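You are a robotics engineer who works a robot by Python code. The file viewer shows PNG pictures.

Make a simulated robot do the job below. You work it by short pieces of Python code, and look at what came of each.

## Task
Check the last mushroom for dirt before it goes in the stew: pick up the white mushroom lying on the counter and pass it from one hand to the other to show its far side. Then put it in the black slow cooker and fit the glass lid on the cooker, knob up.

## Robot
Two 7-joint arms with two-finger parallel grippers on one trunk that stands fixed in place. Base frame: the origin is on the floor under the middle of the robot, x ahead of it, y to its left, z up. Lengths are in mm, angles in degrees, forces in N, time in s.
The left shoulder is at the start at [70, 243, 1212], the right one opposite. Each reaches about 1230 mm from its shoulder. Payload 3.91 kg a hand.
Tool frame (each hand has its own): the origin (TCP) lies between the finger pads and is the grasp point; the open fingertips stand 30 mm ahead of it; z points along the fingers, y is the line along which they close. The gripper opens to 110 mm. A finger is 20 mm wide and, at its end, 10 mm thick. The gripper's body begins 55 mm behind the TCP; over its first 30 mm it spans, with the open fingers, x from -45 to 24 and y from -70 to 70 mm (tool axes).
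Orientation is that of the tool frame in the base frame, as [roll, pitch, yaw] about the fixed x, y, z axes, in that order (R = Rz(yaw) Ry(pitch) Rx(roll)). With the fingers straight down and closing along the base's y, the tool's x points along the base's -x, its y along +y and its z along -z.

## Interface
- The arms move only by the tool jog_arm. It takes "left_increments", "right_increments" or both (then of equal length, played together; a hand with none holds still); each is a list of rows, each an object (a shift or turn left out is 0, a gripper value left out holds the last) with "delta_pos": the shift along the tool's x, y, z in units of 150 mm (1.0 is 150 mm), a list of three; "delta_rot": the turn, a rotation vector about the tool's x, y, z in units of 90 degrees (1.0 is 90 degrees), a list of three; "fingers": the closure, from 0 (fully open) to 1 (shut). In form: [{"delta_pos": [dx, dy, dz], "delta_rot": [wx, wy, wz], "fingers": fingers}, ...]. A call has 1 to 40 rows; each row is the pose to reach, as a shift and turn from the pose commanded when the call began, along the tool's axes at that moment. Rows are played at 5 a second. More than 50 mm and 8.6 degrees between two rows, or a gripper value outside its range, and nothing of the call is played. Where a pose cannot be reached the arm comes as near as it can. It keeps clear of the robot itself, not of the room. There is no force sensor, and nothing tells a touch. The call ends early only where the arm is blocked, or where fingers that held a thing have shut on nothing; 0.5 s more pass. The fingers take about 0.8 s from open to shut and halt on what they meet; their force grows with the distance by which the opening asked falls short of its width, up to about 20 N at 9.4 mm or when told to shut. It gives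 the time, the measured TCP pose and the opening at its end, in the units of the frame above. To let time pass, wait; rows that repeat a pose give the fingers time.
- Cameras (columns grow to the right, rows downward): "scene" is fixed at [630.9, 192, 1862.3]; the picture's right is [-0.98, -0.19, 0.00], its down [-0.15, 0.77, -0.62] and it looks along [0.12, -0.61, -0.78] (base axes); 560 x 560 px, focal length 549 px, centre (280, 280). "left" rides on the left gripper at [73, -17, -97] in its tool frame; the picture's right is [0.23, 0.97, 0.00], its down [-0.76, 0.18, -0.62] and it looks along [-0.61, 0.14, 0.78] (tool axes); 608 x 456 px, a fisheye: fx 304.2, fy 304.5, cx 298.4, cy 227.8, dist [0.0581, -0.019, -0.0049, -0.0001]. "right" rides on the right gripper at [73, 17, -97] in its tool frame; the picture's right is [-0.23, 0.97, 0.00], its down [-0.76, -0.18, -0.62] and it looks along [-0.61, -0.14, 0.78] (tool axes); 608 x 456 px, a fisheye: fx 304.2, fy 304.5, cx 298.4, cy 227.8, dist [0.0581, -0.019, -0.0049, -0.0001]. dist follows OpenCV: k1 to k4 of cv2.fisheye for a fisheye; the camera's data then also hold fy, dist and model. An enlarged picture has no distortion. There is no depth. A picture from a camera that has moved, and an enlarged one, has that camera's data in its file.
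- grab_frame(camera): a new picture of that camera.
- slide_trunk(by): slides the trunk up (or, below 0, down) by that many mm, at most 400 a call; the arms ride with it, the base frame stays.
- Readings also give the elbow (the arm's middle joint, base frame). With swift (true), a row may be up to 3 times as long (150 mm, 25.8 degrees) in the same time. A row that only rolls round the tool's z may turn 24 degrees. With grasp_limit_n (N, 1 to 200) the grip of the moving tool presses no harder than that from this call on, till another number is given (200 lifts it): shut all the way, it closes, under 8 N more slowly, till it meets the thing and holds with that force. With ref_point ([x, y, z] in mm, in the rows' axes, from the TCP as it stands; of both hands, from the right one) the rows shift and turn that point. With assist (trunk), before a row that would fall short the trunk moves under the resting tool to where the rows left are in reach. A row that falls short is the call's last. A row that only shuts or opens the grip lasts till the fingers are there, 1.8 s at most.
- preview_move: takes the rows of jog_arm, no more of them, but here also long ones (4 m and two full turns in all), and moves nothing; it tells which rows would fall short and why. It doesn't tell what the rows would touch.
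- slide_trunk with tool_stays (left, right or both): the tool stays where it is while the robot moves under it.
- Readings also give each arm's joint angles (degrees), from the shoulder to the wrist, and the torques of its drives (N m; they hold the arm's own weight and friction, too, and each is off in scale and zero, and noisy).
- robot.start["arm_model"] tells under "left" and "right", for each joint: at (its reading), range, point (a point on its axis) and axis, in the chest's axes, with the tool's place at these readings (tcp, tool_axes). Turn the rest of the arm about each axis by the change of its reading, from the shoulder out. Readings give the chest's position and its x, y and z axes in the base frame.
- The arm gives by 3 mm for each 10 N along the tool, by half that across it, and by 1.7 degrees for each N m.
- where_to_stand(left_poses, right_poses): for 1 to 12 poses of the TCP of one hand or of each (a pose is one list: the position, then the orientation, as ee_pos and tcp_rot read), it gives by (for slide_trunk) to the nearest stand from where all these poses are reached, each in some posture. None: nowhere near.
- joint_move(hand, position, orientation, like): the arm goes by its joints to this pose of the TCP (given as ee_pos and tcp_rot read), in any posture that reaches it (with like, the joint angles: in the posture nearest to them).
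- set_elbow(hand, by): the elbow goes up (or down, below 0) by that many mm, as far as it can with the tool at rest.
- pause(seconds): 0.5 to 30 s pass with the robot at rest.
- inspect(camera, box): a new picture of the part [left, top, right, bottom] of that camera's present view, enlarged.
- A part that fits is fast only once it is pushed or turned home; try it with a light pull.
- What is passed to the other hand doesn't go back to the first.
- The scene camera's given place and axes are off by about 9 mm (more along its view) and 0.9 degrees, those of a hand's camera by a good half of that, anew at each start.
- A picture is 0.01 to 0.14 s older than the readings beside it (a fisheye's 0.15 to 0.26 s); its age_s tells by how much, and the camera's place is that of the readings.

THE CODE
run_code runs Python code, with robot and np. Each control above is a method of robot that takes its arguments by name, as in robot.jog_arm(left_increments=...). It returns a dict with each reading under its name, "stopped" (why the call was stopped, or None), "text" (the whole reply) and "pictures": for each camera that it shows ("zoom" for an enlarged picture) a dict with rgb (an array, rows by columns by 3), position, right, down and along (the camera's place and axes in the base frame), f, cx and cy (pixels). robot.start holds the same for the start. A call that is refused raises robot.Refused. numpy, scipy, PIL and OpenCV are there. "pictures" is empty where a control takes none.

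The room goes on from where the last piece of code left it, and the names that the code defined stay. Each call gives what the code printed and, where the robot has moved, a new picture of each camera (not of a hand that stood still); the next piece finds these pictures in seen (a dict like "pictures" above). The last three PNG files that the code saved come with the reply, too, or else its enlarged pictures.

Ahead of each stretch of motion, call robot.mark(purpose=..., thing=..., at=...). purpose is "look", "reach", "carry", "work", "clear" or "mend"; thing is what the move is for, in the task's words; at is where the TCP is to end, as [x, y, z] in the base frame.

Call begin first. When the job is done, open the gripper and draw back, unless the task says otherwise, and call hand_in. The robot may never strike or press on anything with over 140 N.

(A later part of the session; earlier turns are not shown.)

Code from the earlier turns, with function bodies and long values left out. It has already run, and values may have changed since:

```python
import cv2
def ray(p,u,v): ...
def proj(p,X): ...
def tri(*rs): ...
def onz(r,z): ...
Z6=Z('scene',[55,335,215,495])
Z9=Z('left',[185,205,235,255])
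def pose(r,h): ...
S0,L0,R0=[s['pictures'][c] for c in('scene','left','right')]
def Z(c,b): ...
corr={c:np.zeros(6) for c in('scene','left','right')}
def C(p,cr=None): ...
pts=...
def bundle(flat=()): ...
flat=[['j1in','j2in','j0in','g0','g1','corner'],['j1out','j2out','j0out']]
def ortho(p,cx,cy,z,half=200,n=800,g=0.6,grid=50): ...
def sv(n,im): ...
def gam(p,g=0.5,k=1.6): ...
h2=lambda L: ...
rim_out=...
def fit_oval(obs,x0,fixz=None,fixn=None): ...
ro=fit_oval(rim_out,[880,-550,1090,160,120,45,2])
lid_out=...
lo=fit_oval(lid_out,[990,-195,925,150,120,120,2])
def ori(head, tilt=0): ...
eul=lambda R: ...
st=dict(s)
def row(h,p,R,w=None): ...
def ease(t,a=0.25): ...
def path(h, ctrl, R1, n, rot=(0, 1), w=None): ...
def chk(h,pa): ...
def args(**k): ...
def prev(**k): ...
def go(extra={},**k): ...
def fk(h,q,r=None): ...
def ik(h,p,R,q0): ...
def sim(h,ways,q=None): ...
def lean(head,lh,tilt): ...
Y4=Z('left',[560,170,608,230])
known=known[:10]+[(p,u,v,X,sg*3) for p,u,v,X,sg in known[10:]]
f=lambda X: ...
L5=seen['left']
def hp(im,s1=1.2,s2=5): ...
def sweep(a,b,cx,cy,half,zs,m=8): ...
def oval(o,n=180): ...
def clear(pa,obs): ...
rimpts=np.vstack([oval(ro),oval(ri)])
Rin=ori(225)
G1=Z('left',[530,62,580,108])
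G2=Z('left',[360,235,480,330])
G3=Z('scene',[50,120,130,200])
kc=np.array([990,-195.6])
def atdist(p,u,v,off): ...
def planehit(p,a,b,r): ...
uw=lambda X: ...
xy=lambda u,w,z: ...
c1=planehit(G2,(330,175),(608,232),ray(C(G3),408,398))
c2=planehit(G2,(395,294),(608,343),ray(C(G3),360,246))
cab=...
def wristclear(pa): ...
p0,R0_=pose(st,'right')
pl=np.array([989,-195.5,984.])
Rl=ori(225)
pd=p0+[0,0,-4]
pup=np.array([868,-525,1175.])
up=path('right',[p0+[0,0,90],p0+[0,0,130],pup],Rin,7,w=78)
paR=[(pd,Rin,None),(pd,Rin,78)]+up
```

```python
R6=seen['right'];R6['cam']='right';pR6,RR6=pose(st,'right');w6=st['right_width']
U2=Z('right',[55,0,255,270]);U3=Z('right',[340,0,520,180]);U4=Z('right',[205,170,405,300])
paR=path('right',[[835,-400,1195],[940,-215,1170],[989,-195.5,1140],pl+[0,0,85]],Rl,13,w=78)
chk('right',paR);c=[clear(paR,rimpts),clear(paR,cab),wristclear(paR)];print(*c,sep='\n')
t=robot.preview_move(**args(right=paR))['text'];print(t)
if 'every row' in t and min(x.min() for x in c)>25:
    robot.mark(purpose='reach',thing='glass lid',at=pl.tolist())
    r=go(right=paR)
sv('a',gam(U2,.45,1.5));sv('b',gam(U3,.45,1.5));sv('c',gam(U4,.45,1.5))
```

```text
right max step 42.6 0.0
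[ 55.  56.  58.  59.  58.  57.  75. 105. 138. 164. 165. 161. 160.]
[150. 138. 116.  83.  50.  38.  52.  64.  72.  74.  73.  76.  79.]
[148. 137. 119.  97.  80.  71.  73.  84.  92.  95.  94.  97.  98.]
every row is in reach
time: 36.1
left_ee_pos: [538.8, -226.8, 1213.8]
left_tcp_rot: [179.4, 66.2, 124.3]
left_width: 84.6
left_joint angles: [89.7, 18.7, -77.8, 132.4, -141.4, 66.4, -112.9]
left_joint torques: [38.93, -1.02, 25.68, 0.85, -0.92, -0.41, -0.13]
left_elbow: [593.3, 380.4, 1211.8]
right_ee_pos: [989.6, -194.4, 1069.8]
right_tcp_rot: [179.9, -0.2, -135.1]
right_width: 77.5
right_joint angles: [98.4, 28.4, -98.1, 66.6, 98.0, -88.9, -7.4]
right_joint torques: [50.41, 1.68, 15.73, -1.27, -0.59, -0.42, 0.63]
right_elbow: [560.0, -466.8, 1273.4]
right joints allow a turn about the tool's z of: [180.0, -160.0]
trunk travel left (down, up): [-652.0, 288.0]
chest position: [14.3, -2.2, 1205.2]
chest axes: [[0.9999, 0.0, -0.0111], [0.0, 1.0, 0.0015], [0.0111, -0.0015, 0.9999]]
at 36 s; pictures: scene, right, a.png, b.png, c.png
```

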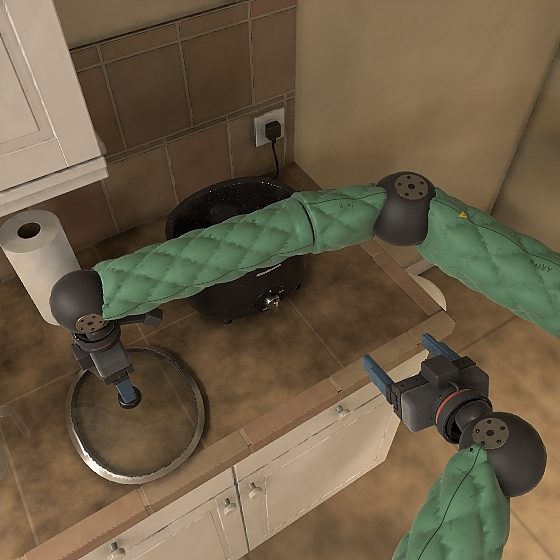

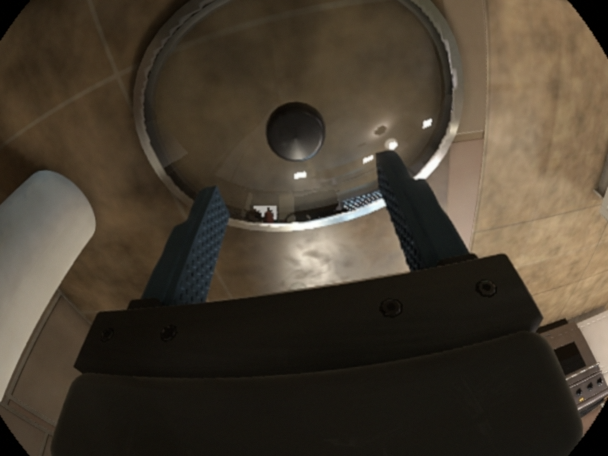

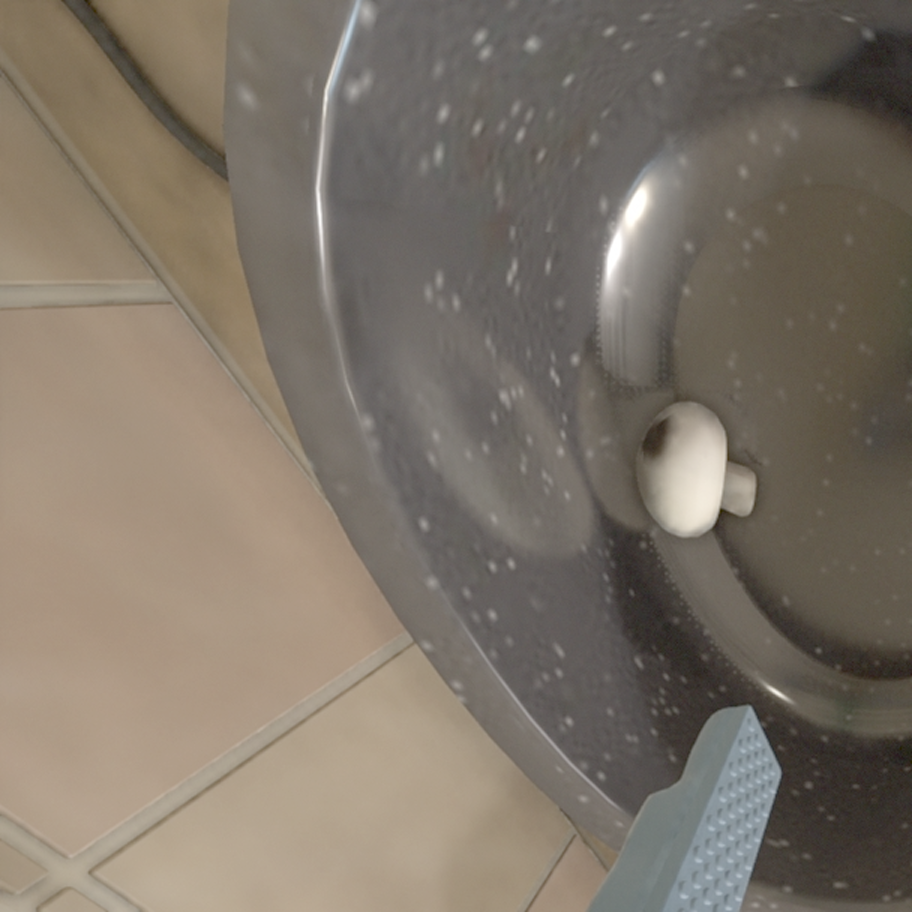

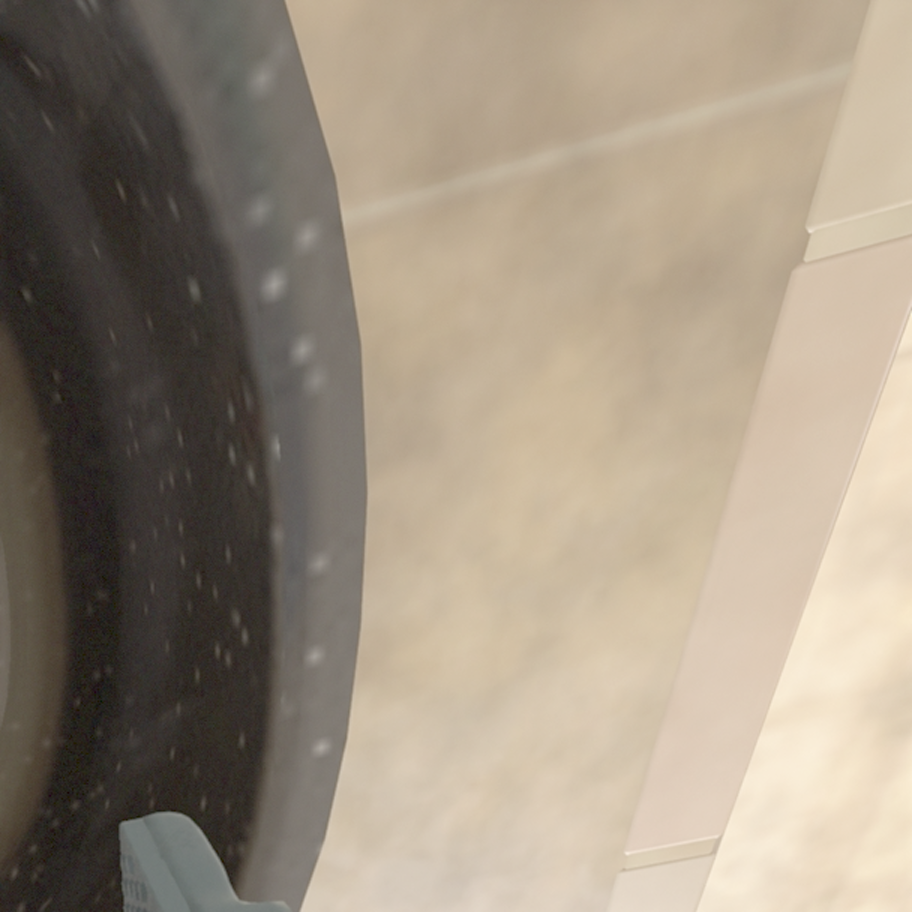

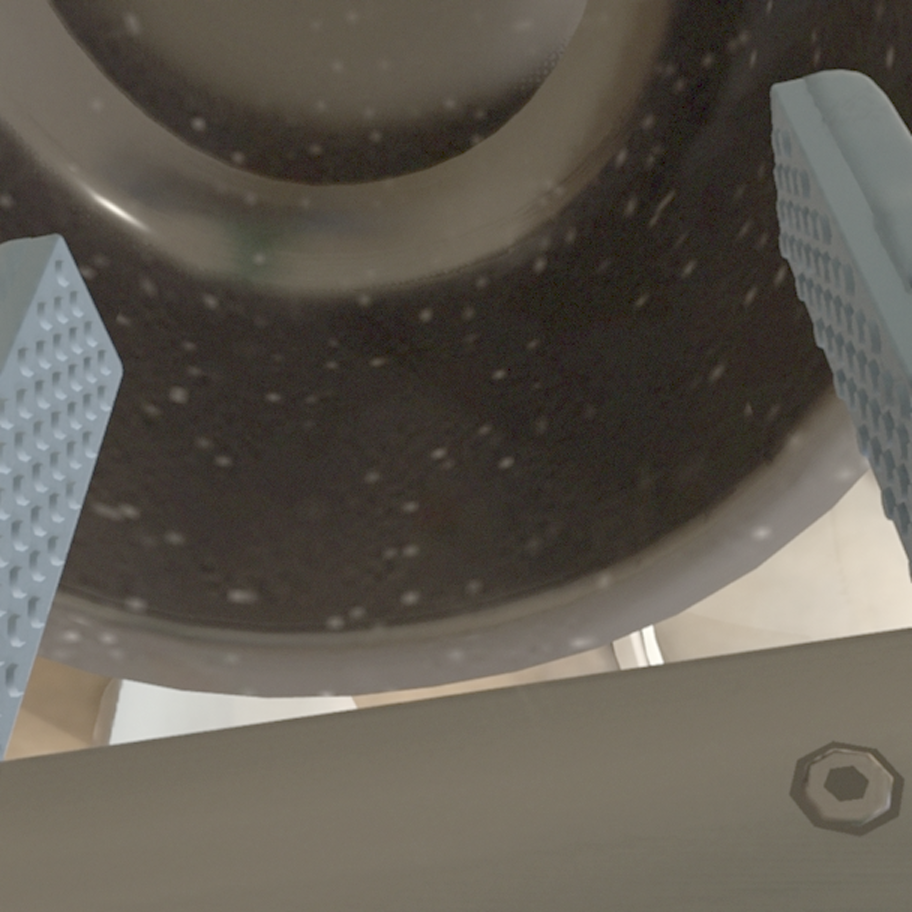

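```python
R7=seen['right'];R7['cam']='right';pR7,RR7=pose(st,'right')
K1=Z('right',[250,85,342,177]);K2=Z('right',[120,0,300,240]);K3=Z('right',[300,0,480,240])
h15=lambda L:[((u+.5)/1.5-.5,(v+.5)/1.5-.5) for u,v in L]
close=[(U2,h15([(229,10),(223,120),(238,250),(268,360),(305,455),(350,545),(400,622),(470,712),(540,787)])),(U3,h15([(290,15),(335,175),(360,345),(367,490),(362,620),(346,740),(326,835)])),(U4,h15([(45,659),(125,680),(260,696),(400,692),(520,671),(650,625),(760,565),(860,482)]))]
fit_oval(close,ro,fixz=1090.5,fixn=2.25);fit_oval(close,ro,fixz=1090.5)
ro2=fit_oval(close+[rim_out[2]],ro)
ro3=fit_oval(close+rim_out,ro)
print(proj(C(K1),[[989,-195.5,979],[989,-195.5,969]]))
```

```text
[ 882.77 -551.73 1103.05  148.56  123.61   45.78    2.25] rms 0.4 max 1.0
[ 882.54 -551.97 1101.13  149.61  123.91   45.85    2.2 ] rms 0.25 max 0.6
[ 880.99 -552.82 1092.68  149.07  122.34   44.13    2.17] rms 0.82 max 1.9
[ 879.49 -552.9  1093.9   147.78  121.45   44.72    2.18] rms 1.38 max 4.2
[[319.88  347.534]
 [319.894 314.21 ]]
at 36 s; pictures: 075_zoom.png, 076_zoom.png, 077_zoom.png
```

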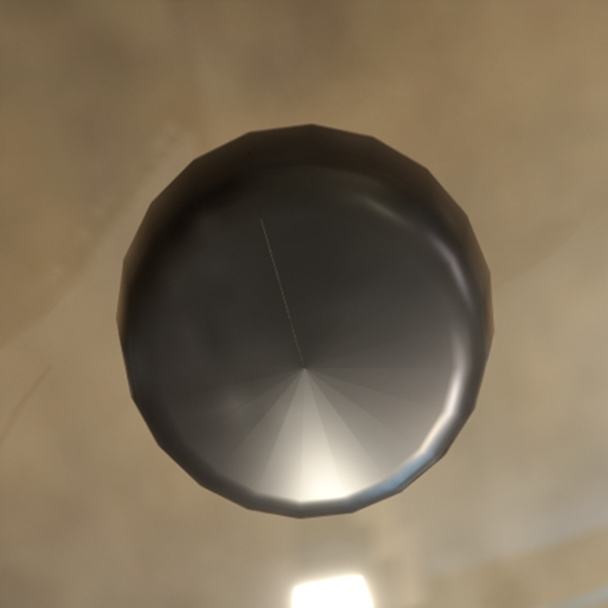

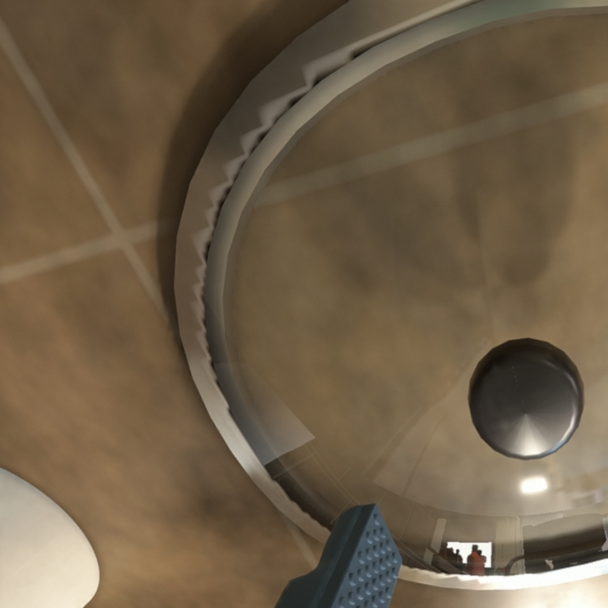

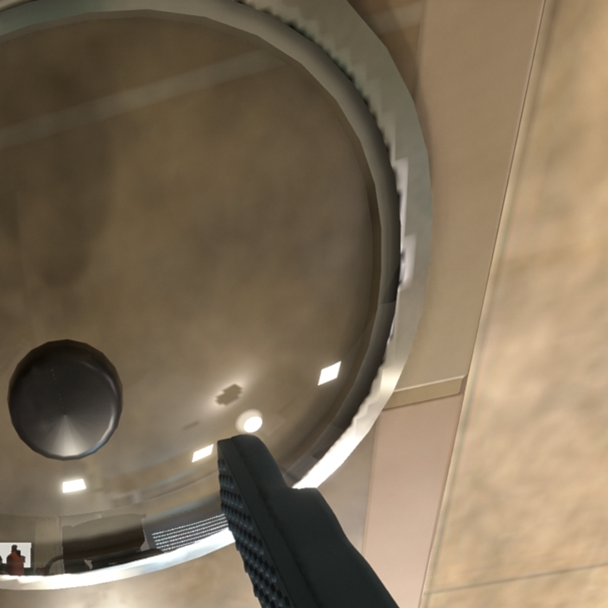

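```python
for n,uv in [('j0in',(806,245)),('j1in',(623,862)),('j1out',(718,845)),('g0',(850,70))]:pts[n].append((U3,*h15([uv])[0]))
pts['j2in'].append((K3,385,401));pts['j2out'].append((K3,465,384))
pts['ktop']=[(K1,304,368),(Y4,413,432)]
pts['cross']=[(K2,122,238),(Z6,312,8),(G1,490,467)]
known=known[:10]+known[13:15]
P=bundle([flat[0]+['cross'],flat[1]])
for z in(975,977,979):print(onz(ray(C(K1),304,368),z))
lclose=[(K2,[(345,4),(256,77),(215,135),(190,185),(177,240),(175,290),(186,362),(212,422),(250,478),(300,527),(420,583),(500,589),(580,582)]),(K3,[(352,5),(384,46),(415,105),(429,170),(432,230),(425,295),(410,355),(383,412),(350,457),(210,553),(150,573),(80,586)])]
lo2=fit_oval(lclose,lo,fixz=923);lo3=fit_oval(lclose+lid_out,lo);fit_oval(lid_out[:1],lo,fixz=923)
fit_oval(close,ro,fixz=1091.5);ro3=fit_oval(close+rim_out,ro);fit_oval(rim_out[:1],ro,fixz=1091.5)
```

```text
k [35.2 37.2] k [21.8 33.1] k [ -1.6 -19.6] k [ -1.  -21.5] k [-101.8  -44. ] k [-93.2 -27.1] k [ 26.8 104.1] k [ -1.9 121.6] k [16.6  8.1] k [-2.7 -5.2] k [12.2 42.2] k [12.2 38.8] 
 notch [ 904.1 -480.6  886.2] [ -1. -50.] [  7.9 -94.7] [31.4 24.2]
 mush [ 909.8 -492.5  847.2] [  8.1 -48.4] [  12.8 -109.4] [37.  30.6]
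 K [ 828.5 -471.5 1077.1] [7.9 0.3] [ 18.6 -21.5] [-27.5  -7.9] [14.7 32.9]
 a [ 792.1 -509.3 1079.8] [10.6 -5. ] [ 22.  -23.4] [-23.6  -5.6] [14.4 31.4]
 j1in [ 792.7 -223.8  933.8] [21.4 12. ] [ 44.3 -32.1] [ 13.4 -14.7] [ 22.1 -22.1] [ 7.9 25.3] [ 18.9 -10. ]
 j1out [ 778.5 -211.   939.4] [  4.1 -21.4] [ 12.7 -10.2] [-1.5 10.5] [-1.   0.5]
 j2in [935.8 -88.9 941.2] [  3.9 -20.2] [29.7  4.7] [-12.5  12.3] [-0.7 -6.8]
 j2out [913.3 -66.6 937.4] [ -1.2 -22.3] [22.5  6.1] [-12.6  17.3] [ 3. -7.]
 j0in [ 681.  -379.3  937.8] [28.3 16.1] [-9.4 21.3] [  6.8 -16.6]
 j0out [ 648.4 -356.2  940.3] [ 11.1 -14.5] [-3.1 13.7]
 g0 [ 661.4 -406.7  936.9] [40.3 32.1] [-8.3 26.4] [  7.1 -25.3]
 g1 [ 850.5 -186.2  940.5] [  6.7 -18.8] [16.8 -7.5] [-9.3 13.2]
 sockbr [ 921.2 -945.1 1070.7] [-1.2 -3.2] [ 0.3 -0.7]
 sockbl [ 973.5 -881.4 1074.2] [0.2 0.4] [-0.   0.1]
 socktr [ 912.8 -939.5 1155.6] [-1.6 -6.3] [ 0.6 -1.2]
 corner [  935.4 -1005.9   939.9] [-24.5  15. ] [-4.4 -4.9]
 knob [1012.4 -224.2  988.1] [ -2.8 -21.4] [14.7 -6. ]
 dknob [ 927.1 -244.2  439.2] [-14.5 -14.7] [ 5.7 -5.9]
 ktop [1022.2 -211.7  932.7] [-186.3 -108.8] [73.3 -3.7]
 cross [1058.4 -278.8  935.5] [155.8 121.2] [-53.6 138.9] [-215.4  -98.1]
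 {'scene': array([111.1  ,  27.148,  19.751,   3.851,  -7.76 ,  -0.838]), 'left': array([ 20.814, -11.973,   7.636,  -1.432,  -5.711,  -5.644]), 'right': array([ -1.981, -14.918,   2.416,  -6.089,  -0.003,  -3.78 ])} 29975.051640067777
[1001.205 -194.663  975.   ]
[1000.285 -195.173  977.   ]
[ 999.365 -195.683  979.   ]
[1014.24 -192.8   823.22  145.01  122.5   146.64    2.17] rms 0.54 max 1.1
[1013.41 -215.24  945.1   152.01  118.35  142.98    2.28] rms 14.9 max 41.1
[1023.53 -225.11  867.27  160.41  122.61  143.47    2.18] rms 0.73 max 1.5
[ 903.9  -545.39 1130.25  152.58  123.31   41.33    2.17] rms 0.85 max 1.8
[ 905.34 -568.31 1120.08  147.59  140.91   10.78    1.61] rms 34.58 max 118.0
[ 920.33 -598.94 1056.36  147.2   138.26   46.98    2.28] rms 0.42 max 0.9
at 36 s; pictures: none, as the robot has not moved
```

```python
pts['cross']=pts['cross'][:2]
for c in corr:corr[c]=np.zeros(6)
P=bundle([flat[0]+['cross'],flat[1]])
for z in(975,977,979):print(onz(ray(C(K1),304,368),z))
lo2=fit_oval(lclose,lo,fixz=923);lo3=fit_oval(lclose+lid_out,lo);fit_oval(lid_out[:1],lo,fixz=923)
fit_oval(close,ro,fixz=1091.5);ro3=fit_oval(close+rim_out,ro);fit_oval(rim_out[:1],ro,fixz=1091.5)
```

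```text
k [-3.1  0.2] k [-2.7  0.1] k [-0.2  0.6] k [1.4 1.7] k [-0.3 -1.4] k [-1.   2.5] k [ 0.4 -5. ] k [-2.4  1.1] k [-0.9  0.5] k [ 0.3 -4.7] k [3.7 4.3] k [2.  1.5] 
 notch [ 835.3 -377.5  955.8] [-0.6  0.3] [-0.2 -0.9] [0.2 0.1]
 mush [ 837.  -378.8  933.8] [-3.6 -2.6] [ 0.8 -3.3] [0.4 0.5]
 K [ 812.5 -450.3 1061.1] [ 1.5 -0.2] [-1.9  0.5] [ 0.3 -0. ] [ 1.5 -0.7]
 a [ 776.3 -487.9 1060.3] [ 1.1 -2.5] [-1.4 -0.9] [0.9 0.6] [ 1.7 -1.3]
 j1in [ 789.1 -202.6  916. ] [-0.7  0.4] [0.7 0.9] [-0.3 -0.1] [0.2 1.1] [0.  0.2] [ 1.  -1.6]
 j1out [ 764.1 -177.2  915.8] [0.7 1. ] [-0.   1.4] [0.6 0.3] [-0.3 -1.9]
 j2in [929.8 -61.8 916.5] [ 0.5 -0.3] [2.4 0.4] [-3.8  1.3] [1. 0.]
 j2out [905.7 -36.8 915.5] [0.7 1.4] [-0.1  0.2] [-1.7  1.1] [0.8 0.2]
 j0in [ 647.4 -343.5  916.1] [-0.3  1.9] [ 1.1 -0.6] [-0.4 -1.2]
 j0out [ 622.3 -318.8  915.7] [-0.2  0.5] [-0.1 -0.5]
 g0 [ 623.2 -371.   916.3] [-0.2 -0.3] [2.5 0.4] [-1.3 -1.1]
 g1 [ 838.8 -155.7  916.1] [1.8 1.2] [-0.  -0.1] [0.1 1.3]
 sockbr [ 866.8 -939.6 1020.3] [0.  0.1] [-0.  0.]
 sockbl [ 925.3 -881.1 1019.1] [1.  2.6] [-0.2  0.6]
 socktr [ 868.6 -940.5 1103.6] [-0.1 -0.4] [ 0.  -0.1]
 corner [ 847.1 -972.2  916.4] [-1.7  1.9] [-0.4 -0.2]
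 knob [ 991.  -196.5  967.8] [0.  0.2] [-0.1  0.1]
 dknob [ 810.3 -135.5  643.8] [-1.8 -2.1] [ 0.8 -0.7]
 ktop [ 992.  -195.4  978.3] [1.1 0.6] [-0.5  0.1]
 cross [1036.  -352.2  916.3] [ 0.1 -0.4] [-2.2  0.1]
 {'scene': array([ 2.985, -6.672, -7.679,  0.336, -0.875, -1.253]), 'left': array([  0.623,  -3.923, -11.427,  -0.255,  -0.217,   0.036]), 'right': array([-0.755,  2.515, -1.521,  0.059, -0.038, -0.178])} 28.448840682576417
[ 993.113 -194.911  975.   ]
[ 992.433 -195.31   977.   ]
[ 991.753 -195.71   979.   ]
[ 991.72 -195.02  927.15  145.68  120.16  137.1     2.19] rms 0.44 max 1.4
[ 990.94 -195.71  924.07  145.56  120.49  138.29    2.18] rms 1.16 max 2.7
[  990.68  -196.64 12365.26   146.46   120.09   137.82     2.18] rms 0.62 max 1.4
[ 882.22 -551.99 1099.72  149.07  123.47   45.75    2.2 ] rms 0.25 max 0.6
[ 879.5  -552.97 1094.26  147.59  121.29   44.48    2.19] rms 1.22 max 4.4
[ 879.76 -555.6  1142.33  145.73  120.55   46.1     2.27] rms 0.36 max 0.7
at 36 s; pictures: none, as the robot has not moved
```

```python
pl=np.array([991.8,-195.3,983.5])
paR=path('right',[pl],Rl,6)
robot.mark(purpose='reach',thing='glass lid',at=pl.tolist())
r=go(right=paR+[(pl,Rl,0)],extra={'grasp_limit_n':200})
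N1=Z('right',[220,130,390,300]);N2=Z('left',[520,55,585,120])
```

```text
time: 38.6
left_ee_pos: [538.3, -226.4, 1214.0]
left_tcp_rot: [179.4, 66.2, 124.3]
left_width: 84.6
left_joint angles: [89.8, 18.8, -77.7, 132.5, -141.3, 66.5, -112.8]
left_joint torques: [39.24, -1.26, 25.62, 0.51, -0.79, -0.49, -0.17]
left_elbow: [593.3, 380.4, 1211.8]
right_ee_pos: [993.2, -196.5, 984.9]
right_tcp_rot: [-179.8, 0.0, -134.9]
right_width: 0.0
right_joint angles: [93.8, 28.5, -99.5, 66.5, 95.6, -83.7, -7.5]
right_joint torques: [50.9, 2.55, 16.47, 0.22, -0.46, -0.25, 0.45]
right_elbow: [561.9, -467.5, 1232.4]
right joints allow a turn about the tool's z of: [180.0, -160.0]
trunk travel left (down, up): [-652.0, 288.0]
chest position: [14.3, -2.3, 1204.8]
chest axes: [[0.9999, 0.0, -0.0111], [0.0, 1.0, 0.0016], [0.0111, -0.0016, 0.9999]]
at 39 s; pictures: scene, right, 079_zoom.png, 080_zoom.png
```

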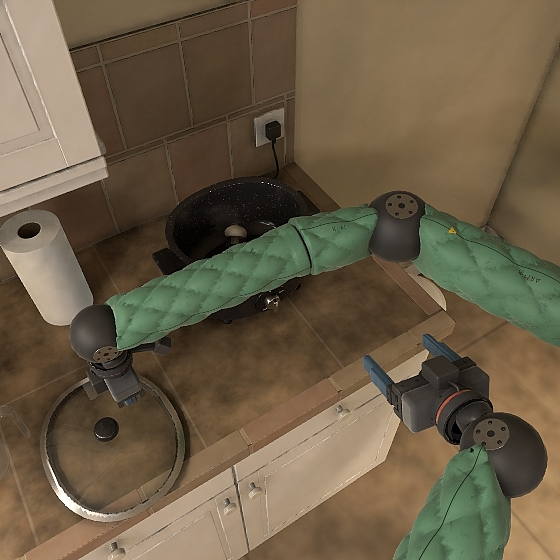

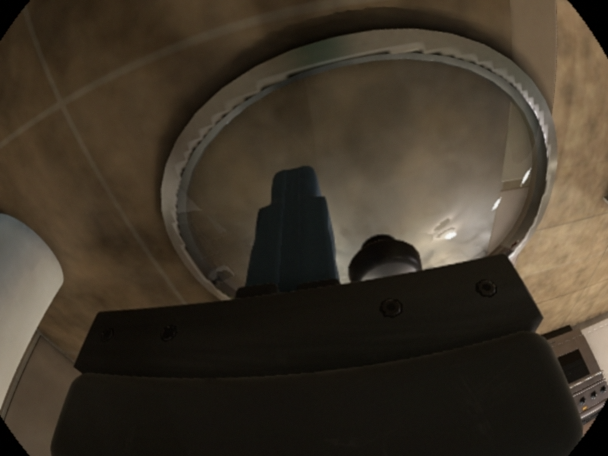

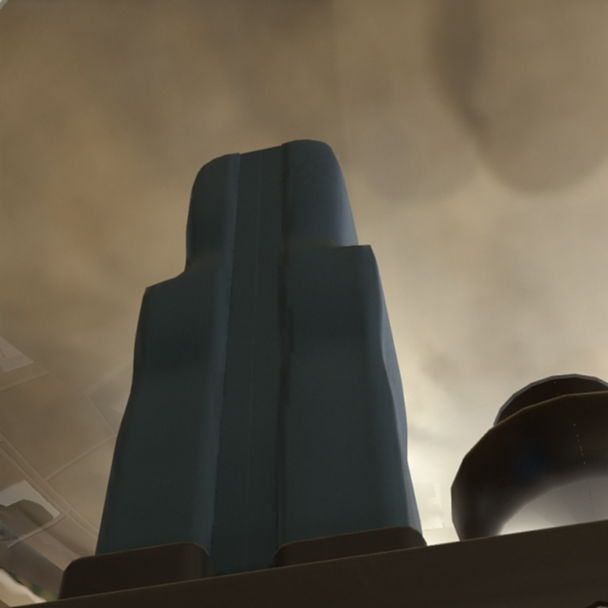

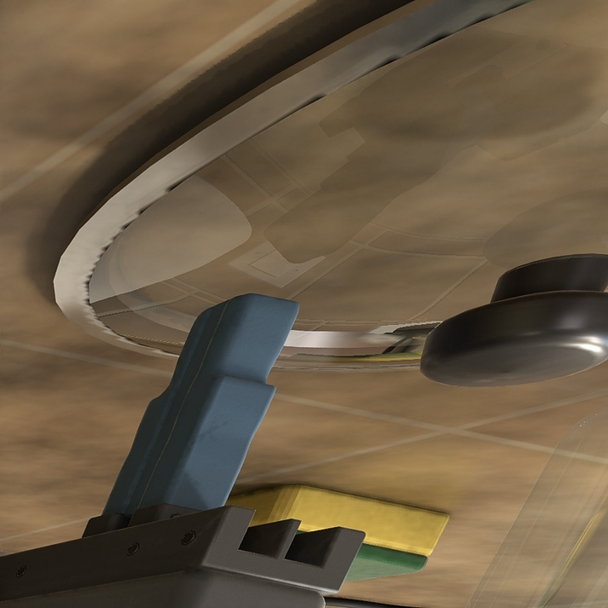

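```python
print(r['stopped'])
R8=seen['right'];R8['cam']='right';S8=seen['scene'];S8['cam']='scene';pR8,RR8=pose(st,'right')
O1=Z('scene',[0,340,200,540])
R8b=robot.grab_frame(camera='right')['pictures']['right'];R8b['cam']='right'
print('change since last picture',np.abs(cv2.GaussianBlur(R8b['rgb'].astype(float)-R8['rgb'],(0,0),2)).max())
O2=Z('left',[530,50,600,120])
sv('a',np.hstack([cv2.resize(gam(S0,.7,1)[180:560,0:260],None,fx=2,fy=2),cv2.resize(gam(S8,.7,1)[180:560,0:260],None,fx=2,fy=2)]))
sv('b',np.hstack([cv2.copyMakeBorder(O1['rgb'],0,48,0,40,0),O2['rgb']]));sv('c',gam(R8b,.6,2))
```

```text
None
change since last picture 1.958405745465818
at 39 s; pictures: a.png, b.png, c.png
```

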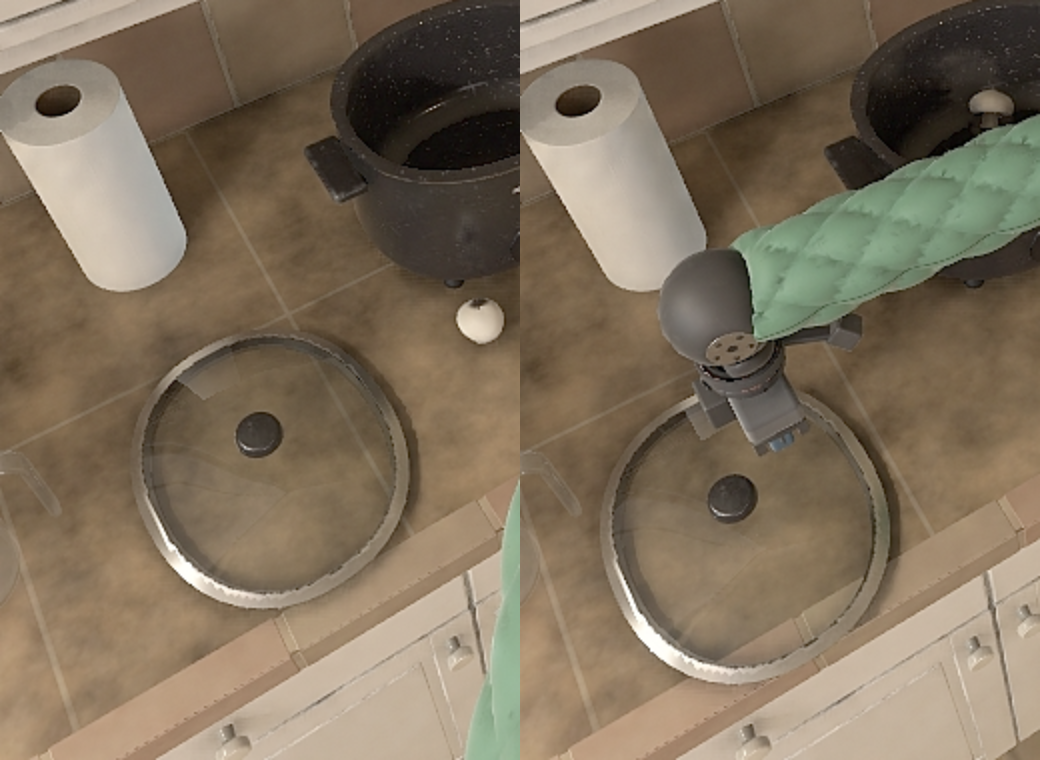

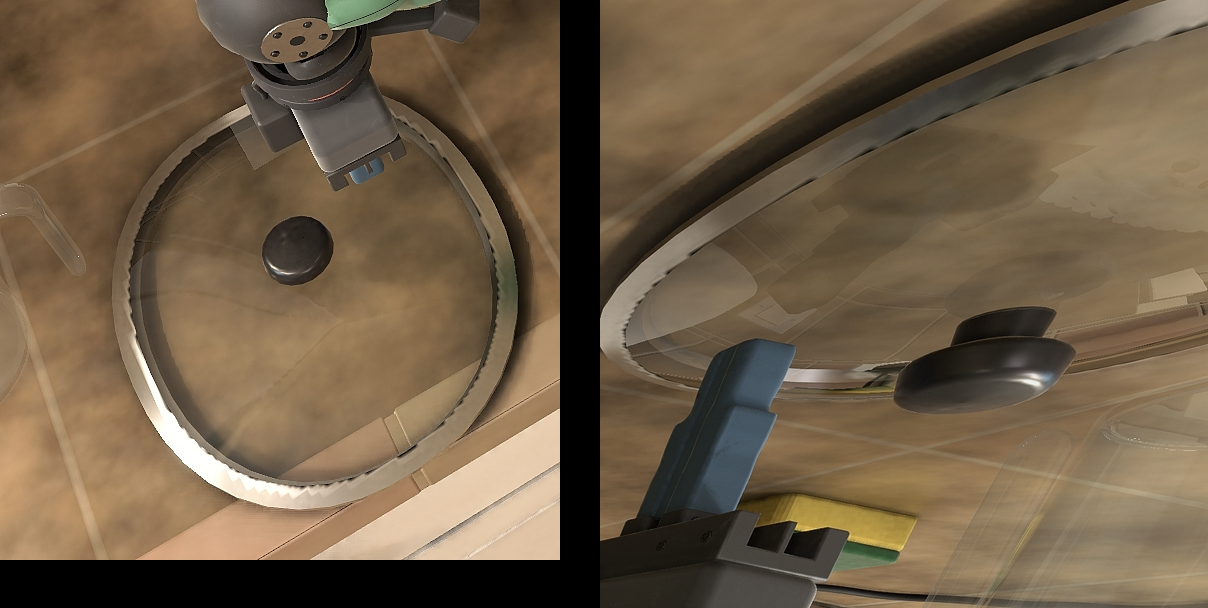

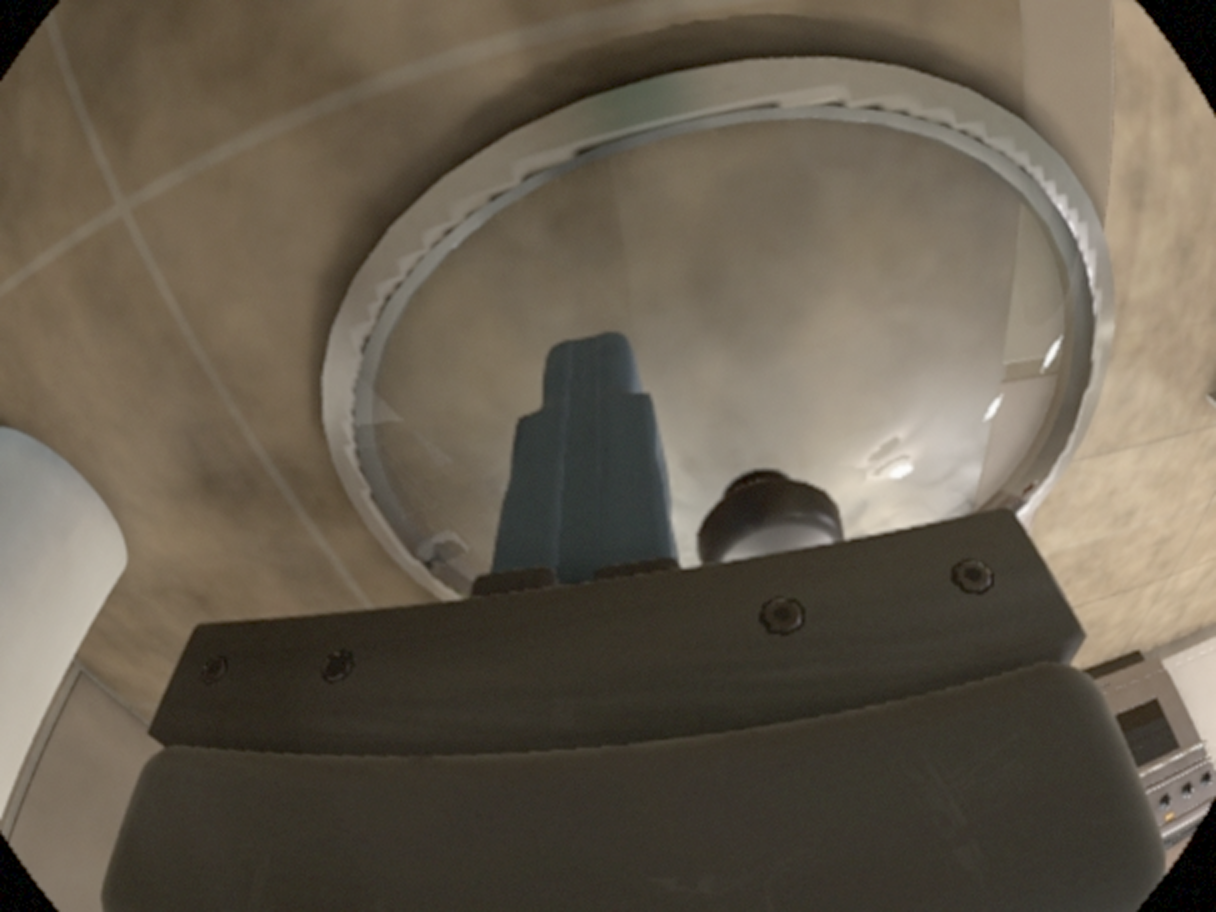

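```python
k0=onz(ray(C(Z6),261,218),968);k1=onz(ray(C(O1),297.5,250),968);print(k0,k1,k1-k0)
lnew=[(R8b,h2([(321,390),(332,320),(365,262),(440,180),(530,120),(620,87),(750,59),(830,57),(900,66),(1000,105),(1070,172),(1102,232),(1114,300),(1104,380),(1075,455),(326,440),(352,507),(400,568),(440,597)]))]
lsc=[(O1,[(112,300),(117,240),(140,186),(190,136),(235,109),(440,131),(485,182),(512,245),(518,300),(503,370),(460,436),(400,485),(310,509),(230,497),(170,454),(125,375)])]
l4=fit_oval(lnew,lo,fixz=924);l5=fit_oval(lsc,lo,fixz=924);l6=fit_oval(lnew+lsc,lo)
print('jug handle ray',[onz(ray(C(O1),80,268),z).round() for z in(950,1050,1150)])
```

```text
[ 991.019 -196.506  968.   ] [1007.053 -130.539  968.   ] [16.034 65.967  0.   ]
[1009.19 -129.42  769.01  146.13  120.21  137.53    2.17] rms 0.45 max 1.1
[1007.21 -129.93  925.72  145.76  121.45  138.14    2.14] rms 0.84 max 1.8
[1008.42 -129.71  923.6   146.3   120.02  137.51    2.16] rms 1.12 max 3.3
jug handle ray [array([1143.,  -96.,  950.]), array([1087.,  -65., 1050.]), array([1031.,  -34., 1150.])]
at 39 s; pictures: none, as the robot has not moved
```

```python
pl=np.array([1008.3,-129.2,983.5])
paR=path('right',[pR8+[0,0,58],pl+[0,0,65],pl],Rl,9,w=76);chk('right',paR)
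robot.mark(purpose='mend',thing='glass lid',at=pl.tolist())
r=go(right=paR)
N1=Z('right',[200,120,400,310])
```

```text
right max step 18.8 0.0
time: 40.8
left_ee_pos: [538.6, -225.4, 1213.8]
left_tcp_rot: [179.4, 66.2, 124.3]
left_width: 84.6
left_joint angles: [89.7, 18.7, -77.8, 132.5, -141.4, 66.5, -112.8]
left_joint torques: [38.59, -1.83, 25.32, 0.26, -0.81, -0.52, -0.17]
left_elbow: [594.1, 380.7, 1215.4]
right_ee_pos: [1007.9, -130.4, 984.0]
right_tcp_rot: [179.9, 0.1, -135.0]
right_width: 76.2
right_joint angles: [93.3, 22.1, -99.5, 61.5, 96.4, -83.7, -6.2]
right_joint torques: [52.3, 3.28, 14.76, 0.03, -0.66, -0.11, 0.61]
right_elbow: [584.1, -411.7, 1231.8]
right joints allow a turn about the tool's z of: [180.0, -160.0]
trunk travel left (down, up): [-652.0, 288.0]
chest position: [14.5, -1.7, 1205.6]
chest axes: [[0.9999, 0.0002, -0.0113], [-0.0001, 1.0, 0.0011], [0.0113, -0.0011, 0.9999]]
at 41 s; pictures: scene, right, 086_zoom.png
```

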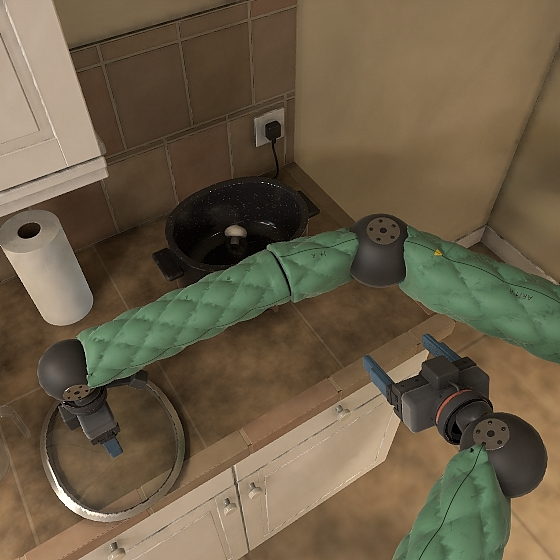

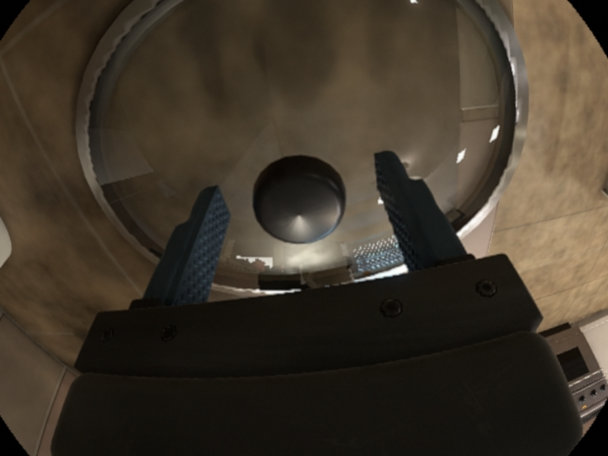

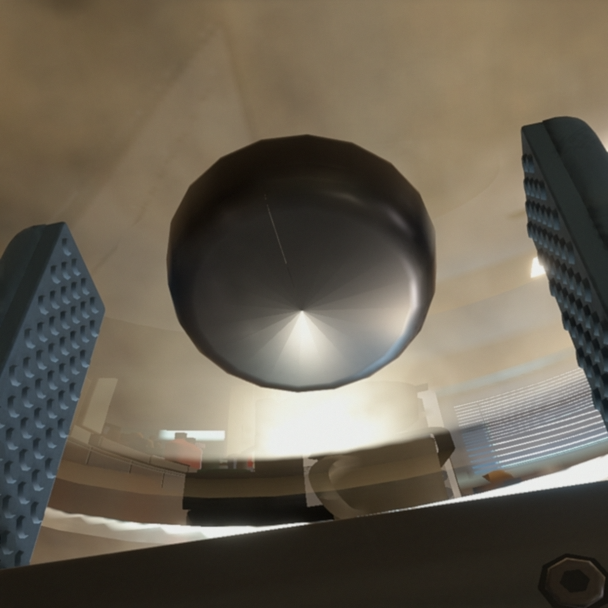

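```python
pR9,RR9=pose(st,'right')
kk=RR9.T@(onz(ray(C(N1),302,311),978.3)-pR9);print(kk)
if np.hypot(*kk[:2])<4:
    robot.mark(purpose='mend',thing='glass lid',at=pl.tolist())
    r=robot.jog_arm(right_increments=[{'fingers':1.0}]);st.update(r);print(r['text'])
    N3=Z('right',[200,120,400,310])
```

```text
[-1.783 -0.738  5.702]
time: 41.9
left_ee_pos: [538.6, -225.5, 1213.7]
left_tcp_rot: [179.4, 66.2, 124.3]
left_width: 84.6
left_joint angles: [89.7, 18.7, -77.8, 132.5, -141.4, 66.5, -112.8]
left_joint torques: [39.32, -1.26, 25.45, 0.56, -0.85, -0.38, -0.16]
left_elbow: [594.1, 380.7, 1215.4]
right_ee_pos: [1007.8, -130.7, 984.1]
right_tcp_rot: [180.0, 0.1, -135.0]
right_width: 43.7
right_joint angles: [93.2, 22.1, -99.4, 61.5, 96.3, -83.7, -6.1]
right_joint torques: [54.13, 4.11, 15.27, -2.12, -0.53, -0.46, 0.3]
right_elbow: [579.6, -412.1, 1234.4]
right joints allow a turn about the tool's z of: [180.0, -160.0]
trunk travel left (down, up): [-652.0, 288.0]
chest position: [12.6, -2.3, 1206.0]
chest axes: [[0.9999, 0.0, -0.0114], [0.0, 1.0, 0.001], [0.0114, -0.001, 0.9999]]
at 42 s; pictures: scene, right, 089_zoom.png
```

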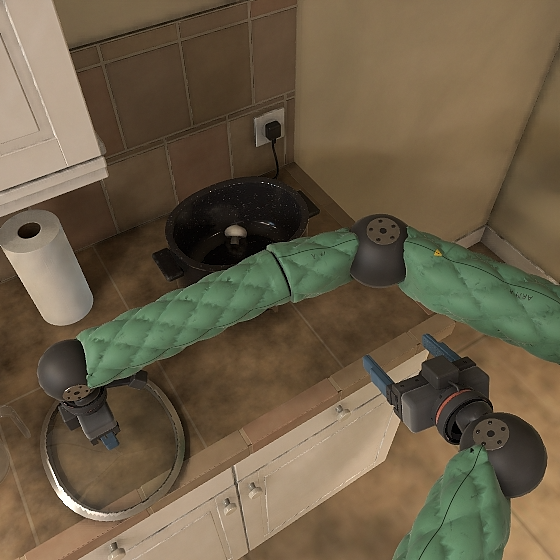

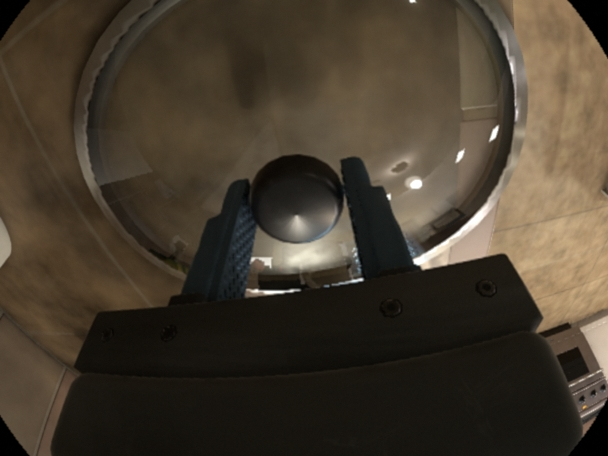

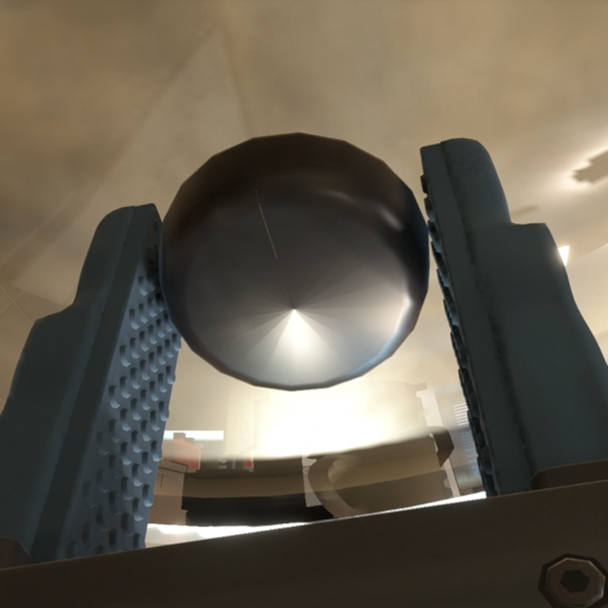

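```python
R10=seen['right'];R10['cam']='right';pR10,RR10=pose(st,'right')
print('handle tip',tri(ray(C(O1),80,274),ray(C(O2),450,432)))
J1=Z('left',[550,70,608,230]);J2=Z('scene',[0,395,100,495])
print('roll',tri(ray(C(S0),29,230),ray(C(L5),468,177)),onz(ray(C(S0),66,325),915))
lg=[(R10,[(74,125),(78,90),(92,55),(125,8),(78,155),(92,192),(115,227),(148,258),(503,5),(519,42),(527,85),(526,130),(515,170),(495,205),(465,236)])]
lgr=fit_oval(lg,l6,fixz=924,fixn=2.18)
print(RR10.T@(np.array([*lgr[:2],924])-pR10),RR10.T@(onz(ray(C(N3),294,309),978.3)-pR10))
```

```text
handle tip (array([1145.011,  -97.978,  944.983]), [3.8, 3.8])
roll (array([1233.388, -398.335, 1140.532]), [1.3, 1.3]) [1206.688 -346.301  915.   ]
[1008.07 -130.63  896.74  145.07  119.51  136.93    2.16] rms 0.69 max 1.9
[-0.131 -0.141 60.1  ] [-1.251 -1.791  5.802]
at 42 s; pictures: 091_zoom.png, 092_zoom.png
```

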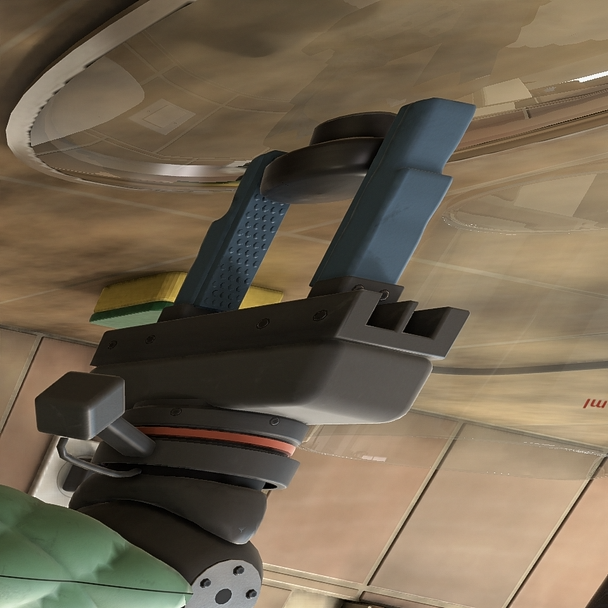

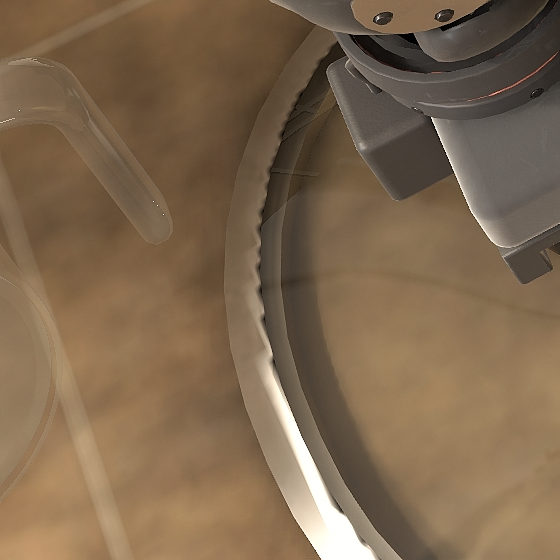

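```python
Rc=ori(132.8);ph=np.array([880.5,-553,1183.])
paR=path('right',[pR10+[-35,-10,70],[915,-170,1230],[815,-380,1225],[880.5,-553,1240],ph],Rc,23,rot=(.18,.92))
chk('right',paR)
lidl=(oval(np.array([*lgr[:2],915.5,146,121,137.4,2.18]))-pR10)@RR10
cook=np.vstack([oval(np.array([880,-553,z,148,122,45,2.2])) for z in range(930,1100,15)]+[[xy(408,w,1080) for w in range(970,1060,5)]])
from scipy.spatial.distance import cdist
jug=np.array([[1145,-98,z] for z in range(940,1070,5)])
lc=np.round([cdist(lidl@R.T+p,cook).min() for p,R,_ in paR]);jc=np.round([cdist(lidl@R.T+p,jug).min() for p,R,_ in paR])
c=[lc,clear(paR,cab),wristclear(paR)];print(*c,jc,sep='\n');print(np.array([a[0] for a in paR]).round().T)
t=robot.preview_move(**args(right=paR))['text'];print(t)
if 'every row' in t and lc.min()>15 and c[1].min()>25:
    robot.mark(purpose='carry',thing='glass lid',at=[880.5,-553,1154])
    r=go(right=paR)
    T1=Z('scene',[145,140,325,320]);T2=Z('left',[250,60,450,210])
```

```text
right max step 33.7 7.2
[166. 164. 160. 153. 143. 125.  96.  68.  42.  27.  16.  29.  39.  46.
  52.  55.  55.  53.  48.  40.  30.  22.  19.]
[155. 150. 144. 135. 126. 117. 110. 102.  92.  81.  68.  67.  81.  85.
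  77.  67.  81. 106. 125. 136. 141. 142. 142.]
[165. 162. 157. 151. 145. 140. 135. 131. 124. 115. 104.  92.  85.  83.
  88.  99. 114. 131. 146. 157. 162. 163. 164.]
[ 25.  21.  22.  32.  44.  62.  84. 107. 131. 155. 179. 203. 226. 250.
 274. 299. 324. 347. 365. 377. 383. 384. 384.]
[[1007. 1003.  997.  988.  978.  964.  950.  937.  923.  911.  900.  890.
   882.  875.  871.  868.  868.  869.  873.  877.  879.  880.  880.]
 [-131. -132. -135. -139. -146. -158. -174. -193. -216. -242. -270. -299.
  -331. -363. -396. -429. -463. -495. -521. -539. -550. -553. -553.]
 [ 987.  995. 1008. 1026. 1049. 1076. 1102. 1126. 1147. 1165. 1180. 1193.
  1203. 1210. 1215. 1218. 1219. 1216. 1211. 1204. 1194. 1186. 1183.]]
every row is in reach
time: 47.0
left_ee_pos: [538.6, -225.5, 1213.7]
left_tcp_rot: [179.4, 66.2, 124.3]
left_width: 84.6
left_joint angles: [89.6, 19.2, -77.7, 132.7, -141.4, 66.2, -112.9]
left_joint torques: [39.09, -1.91, 25.39, 0.45, -0.78, -0.5, -0.23]
left_elbow: [594.2, 386.2, 1212.2]
right_ee_pos: [880.6, -552.8, 1182.4]
right_tcp_rot: [-180.0, -0.2, 132.9]
right_width: 43.7
right_joint angles: [110.2, 55.8, -102.5, 74.8, 99.5, -96.7, 65.5]
right_joint torques: [41.58, -7.79, 19.04, -0.56, -0.52, -0.34, 0.58]
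right_elbow: [384.5, -669.8, 1315.3]
right joints allow a turn about the tool's z of: [110.0, -230.0]
trunk travel left (down, up): [-652.0, 288.0]
chest position: [12.6, -4.8, 1207.0]
chest axes: [[0.9999, 0.0, -0.0103], [0.0001, 1.0, 0.0039], [0.0103, -0.0039, 0.9999]]
at 47 s; pictures: scene, right, 095_zoom.png, 096_zoom.png
```

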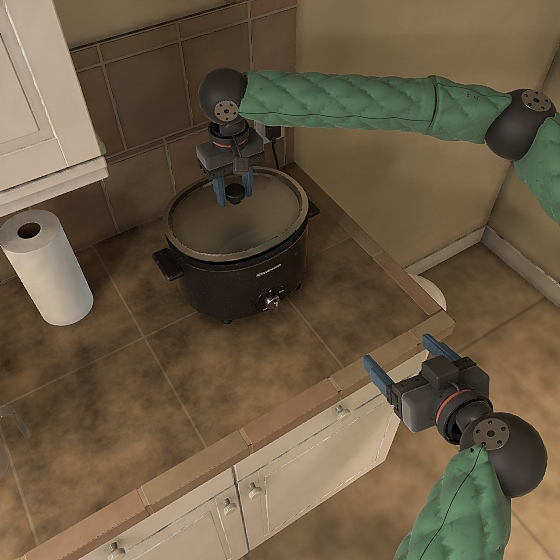

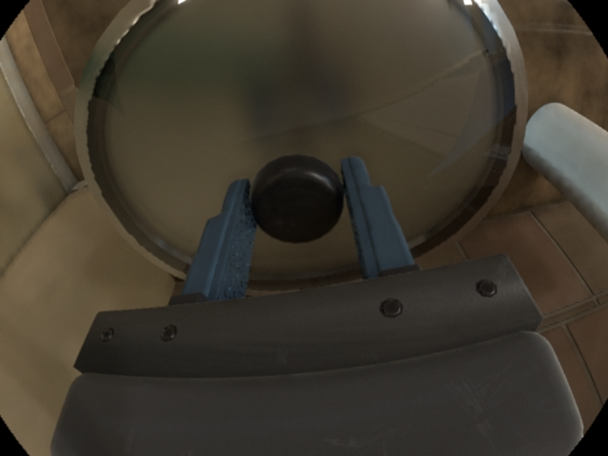

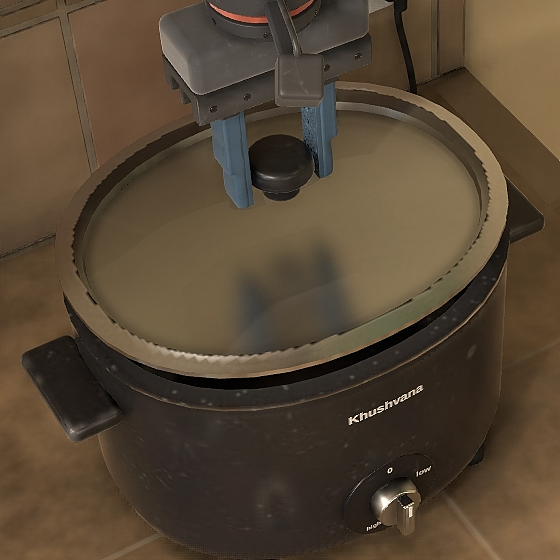

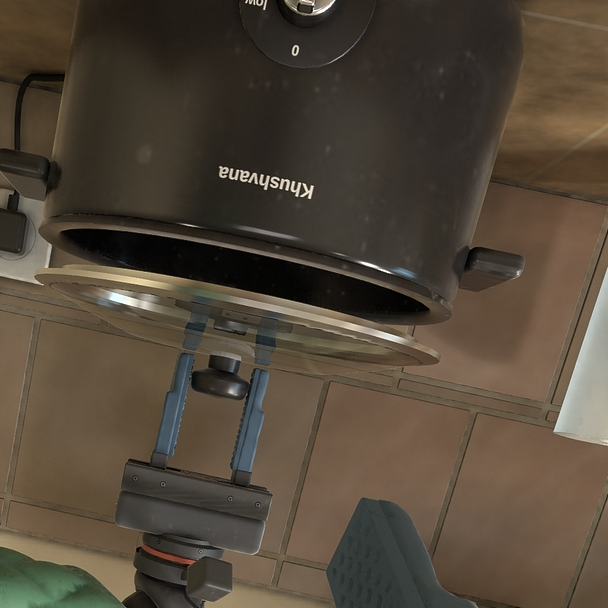

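```python
R11=seen['right'];R11['cam']='right';pR11,RR11=pose(st,'right')
T3=Z('left',[255,90,335,150]);T4=Z('left',[350,100,430,160])
sv('a',gam(T1,.55,2));sv('b',np.hstack([gam(T3,.55,1),gam(T4,.55,1)]))
```

```text
at 47 s; pictures: a.png, b.png
```

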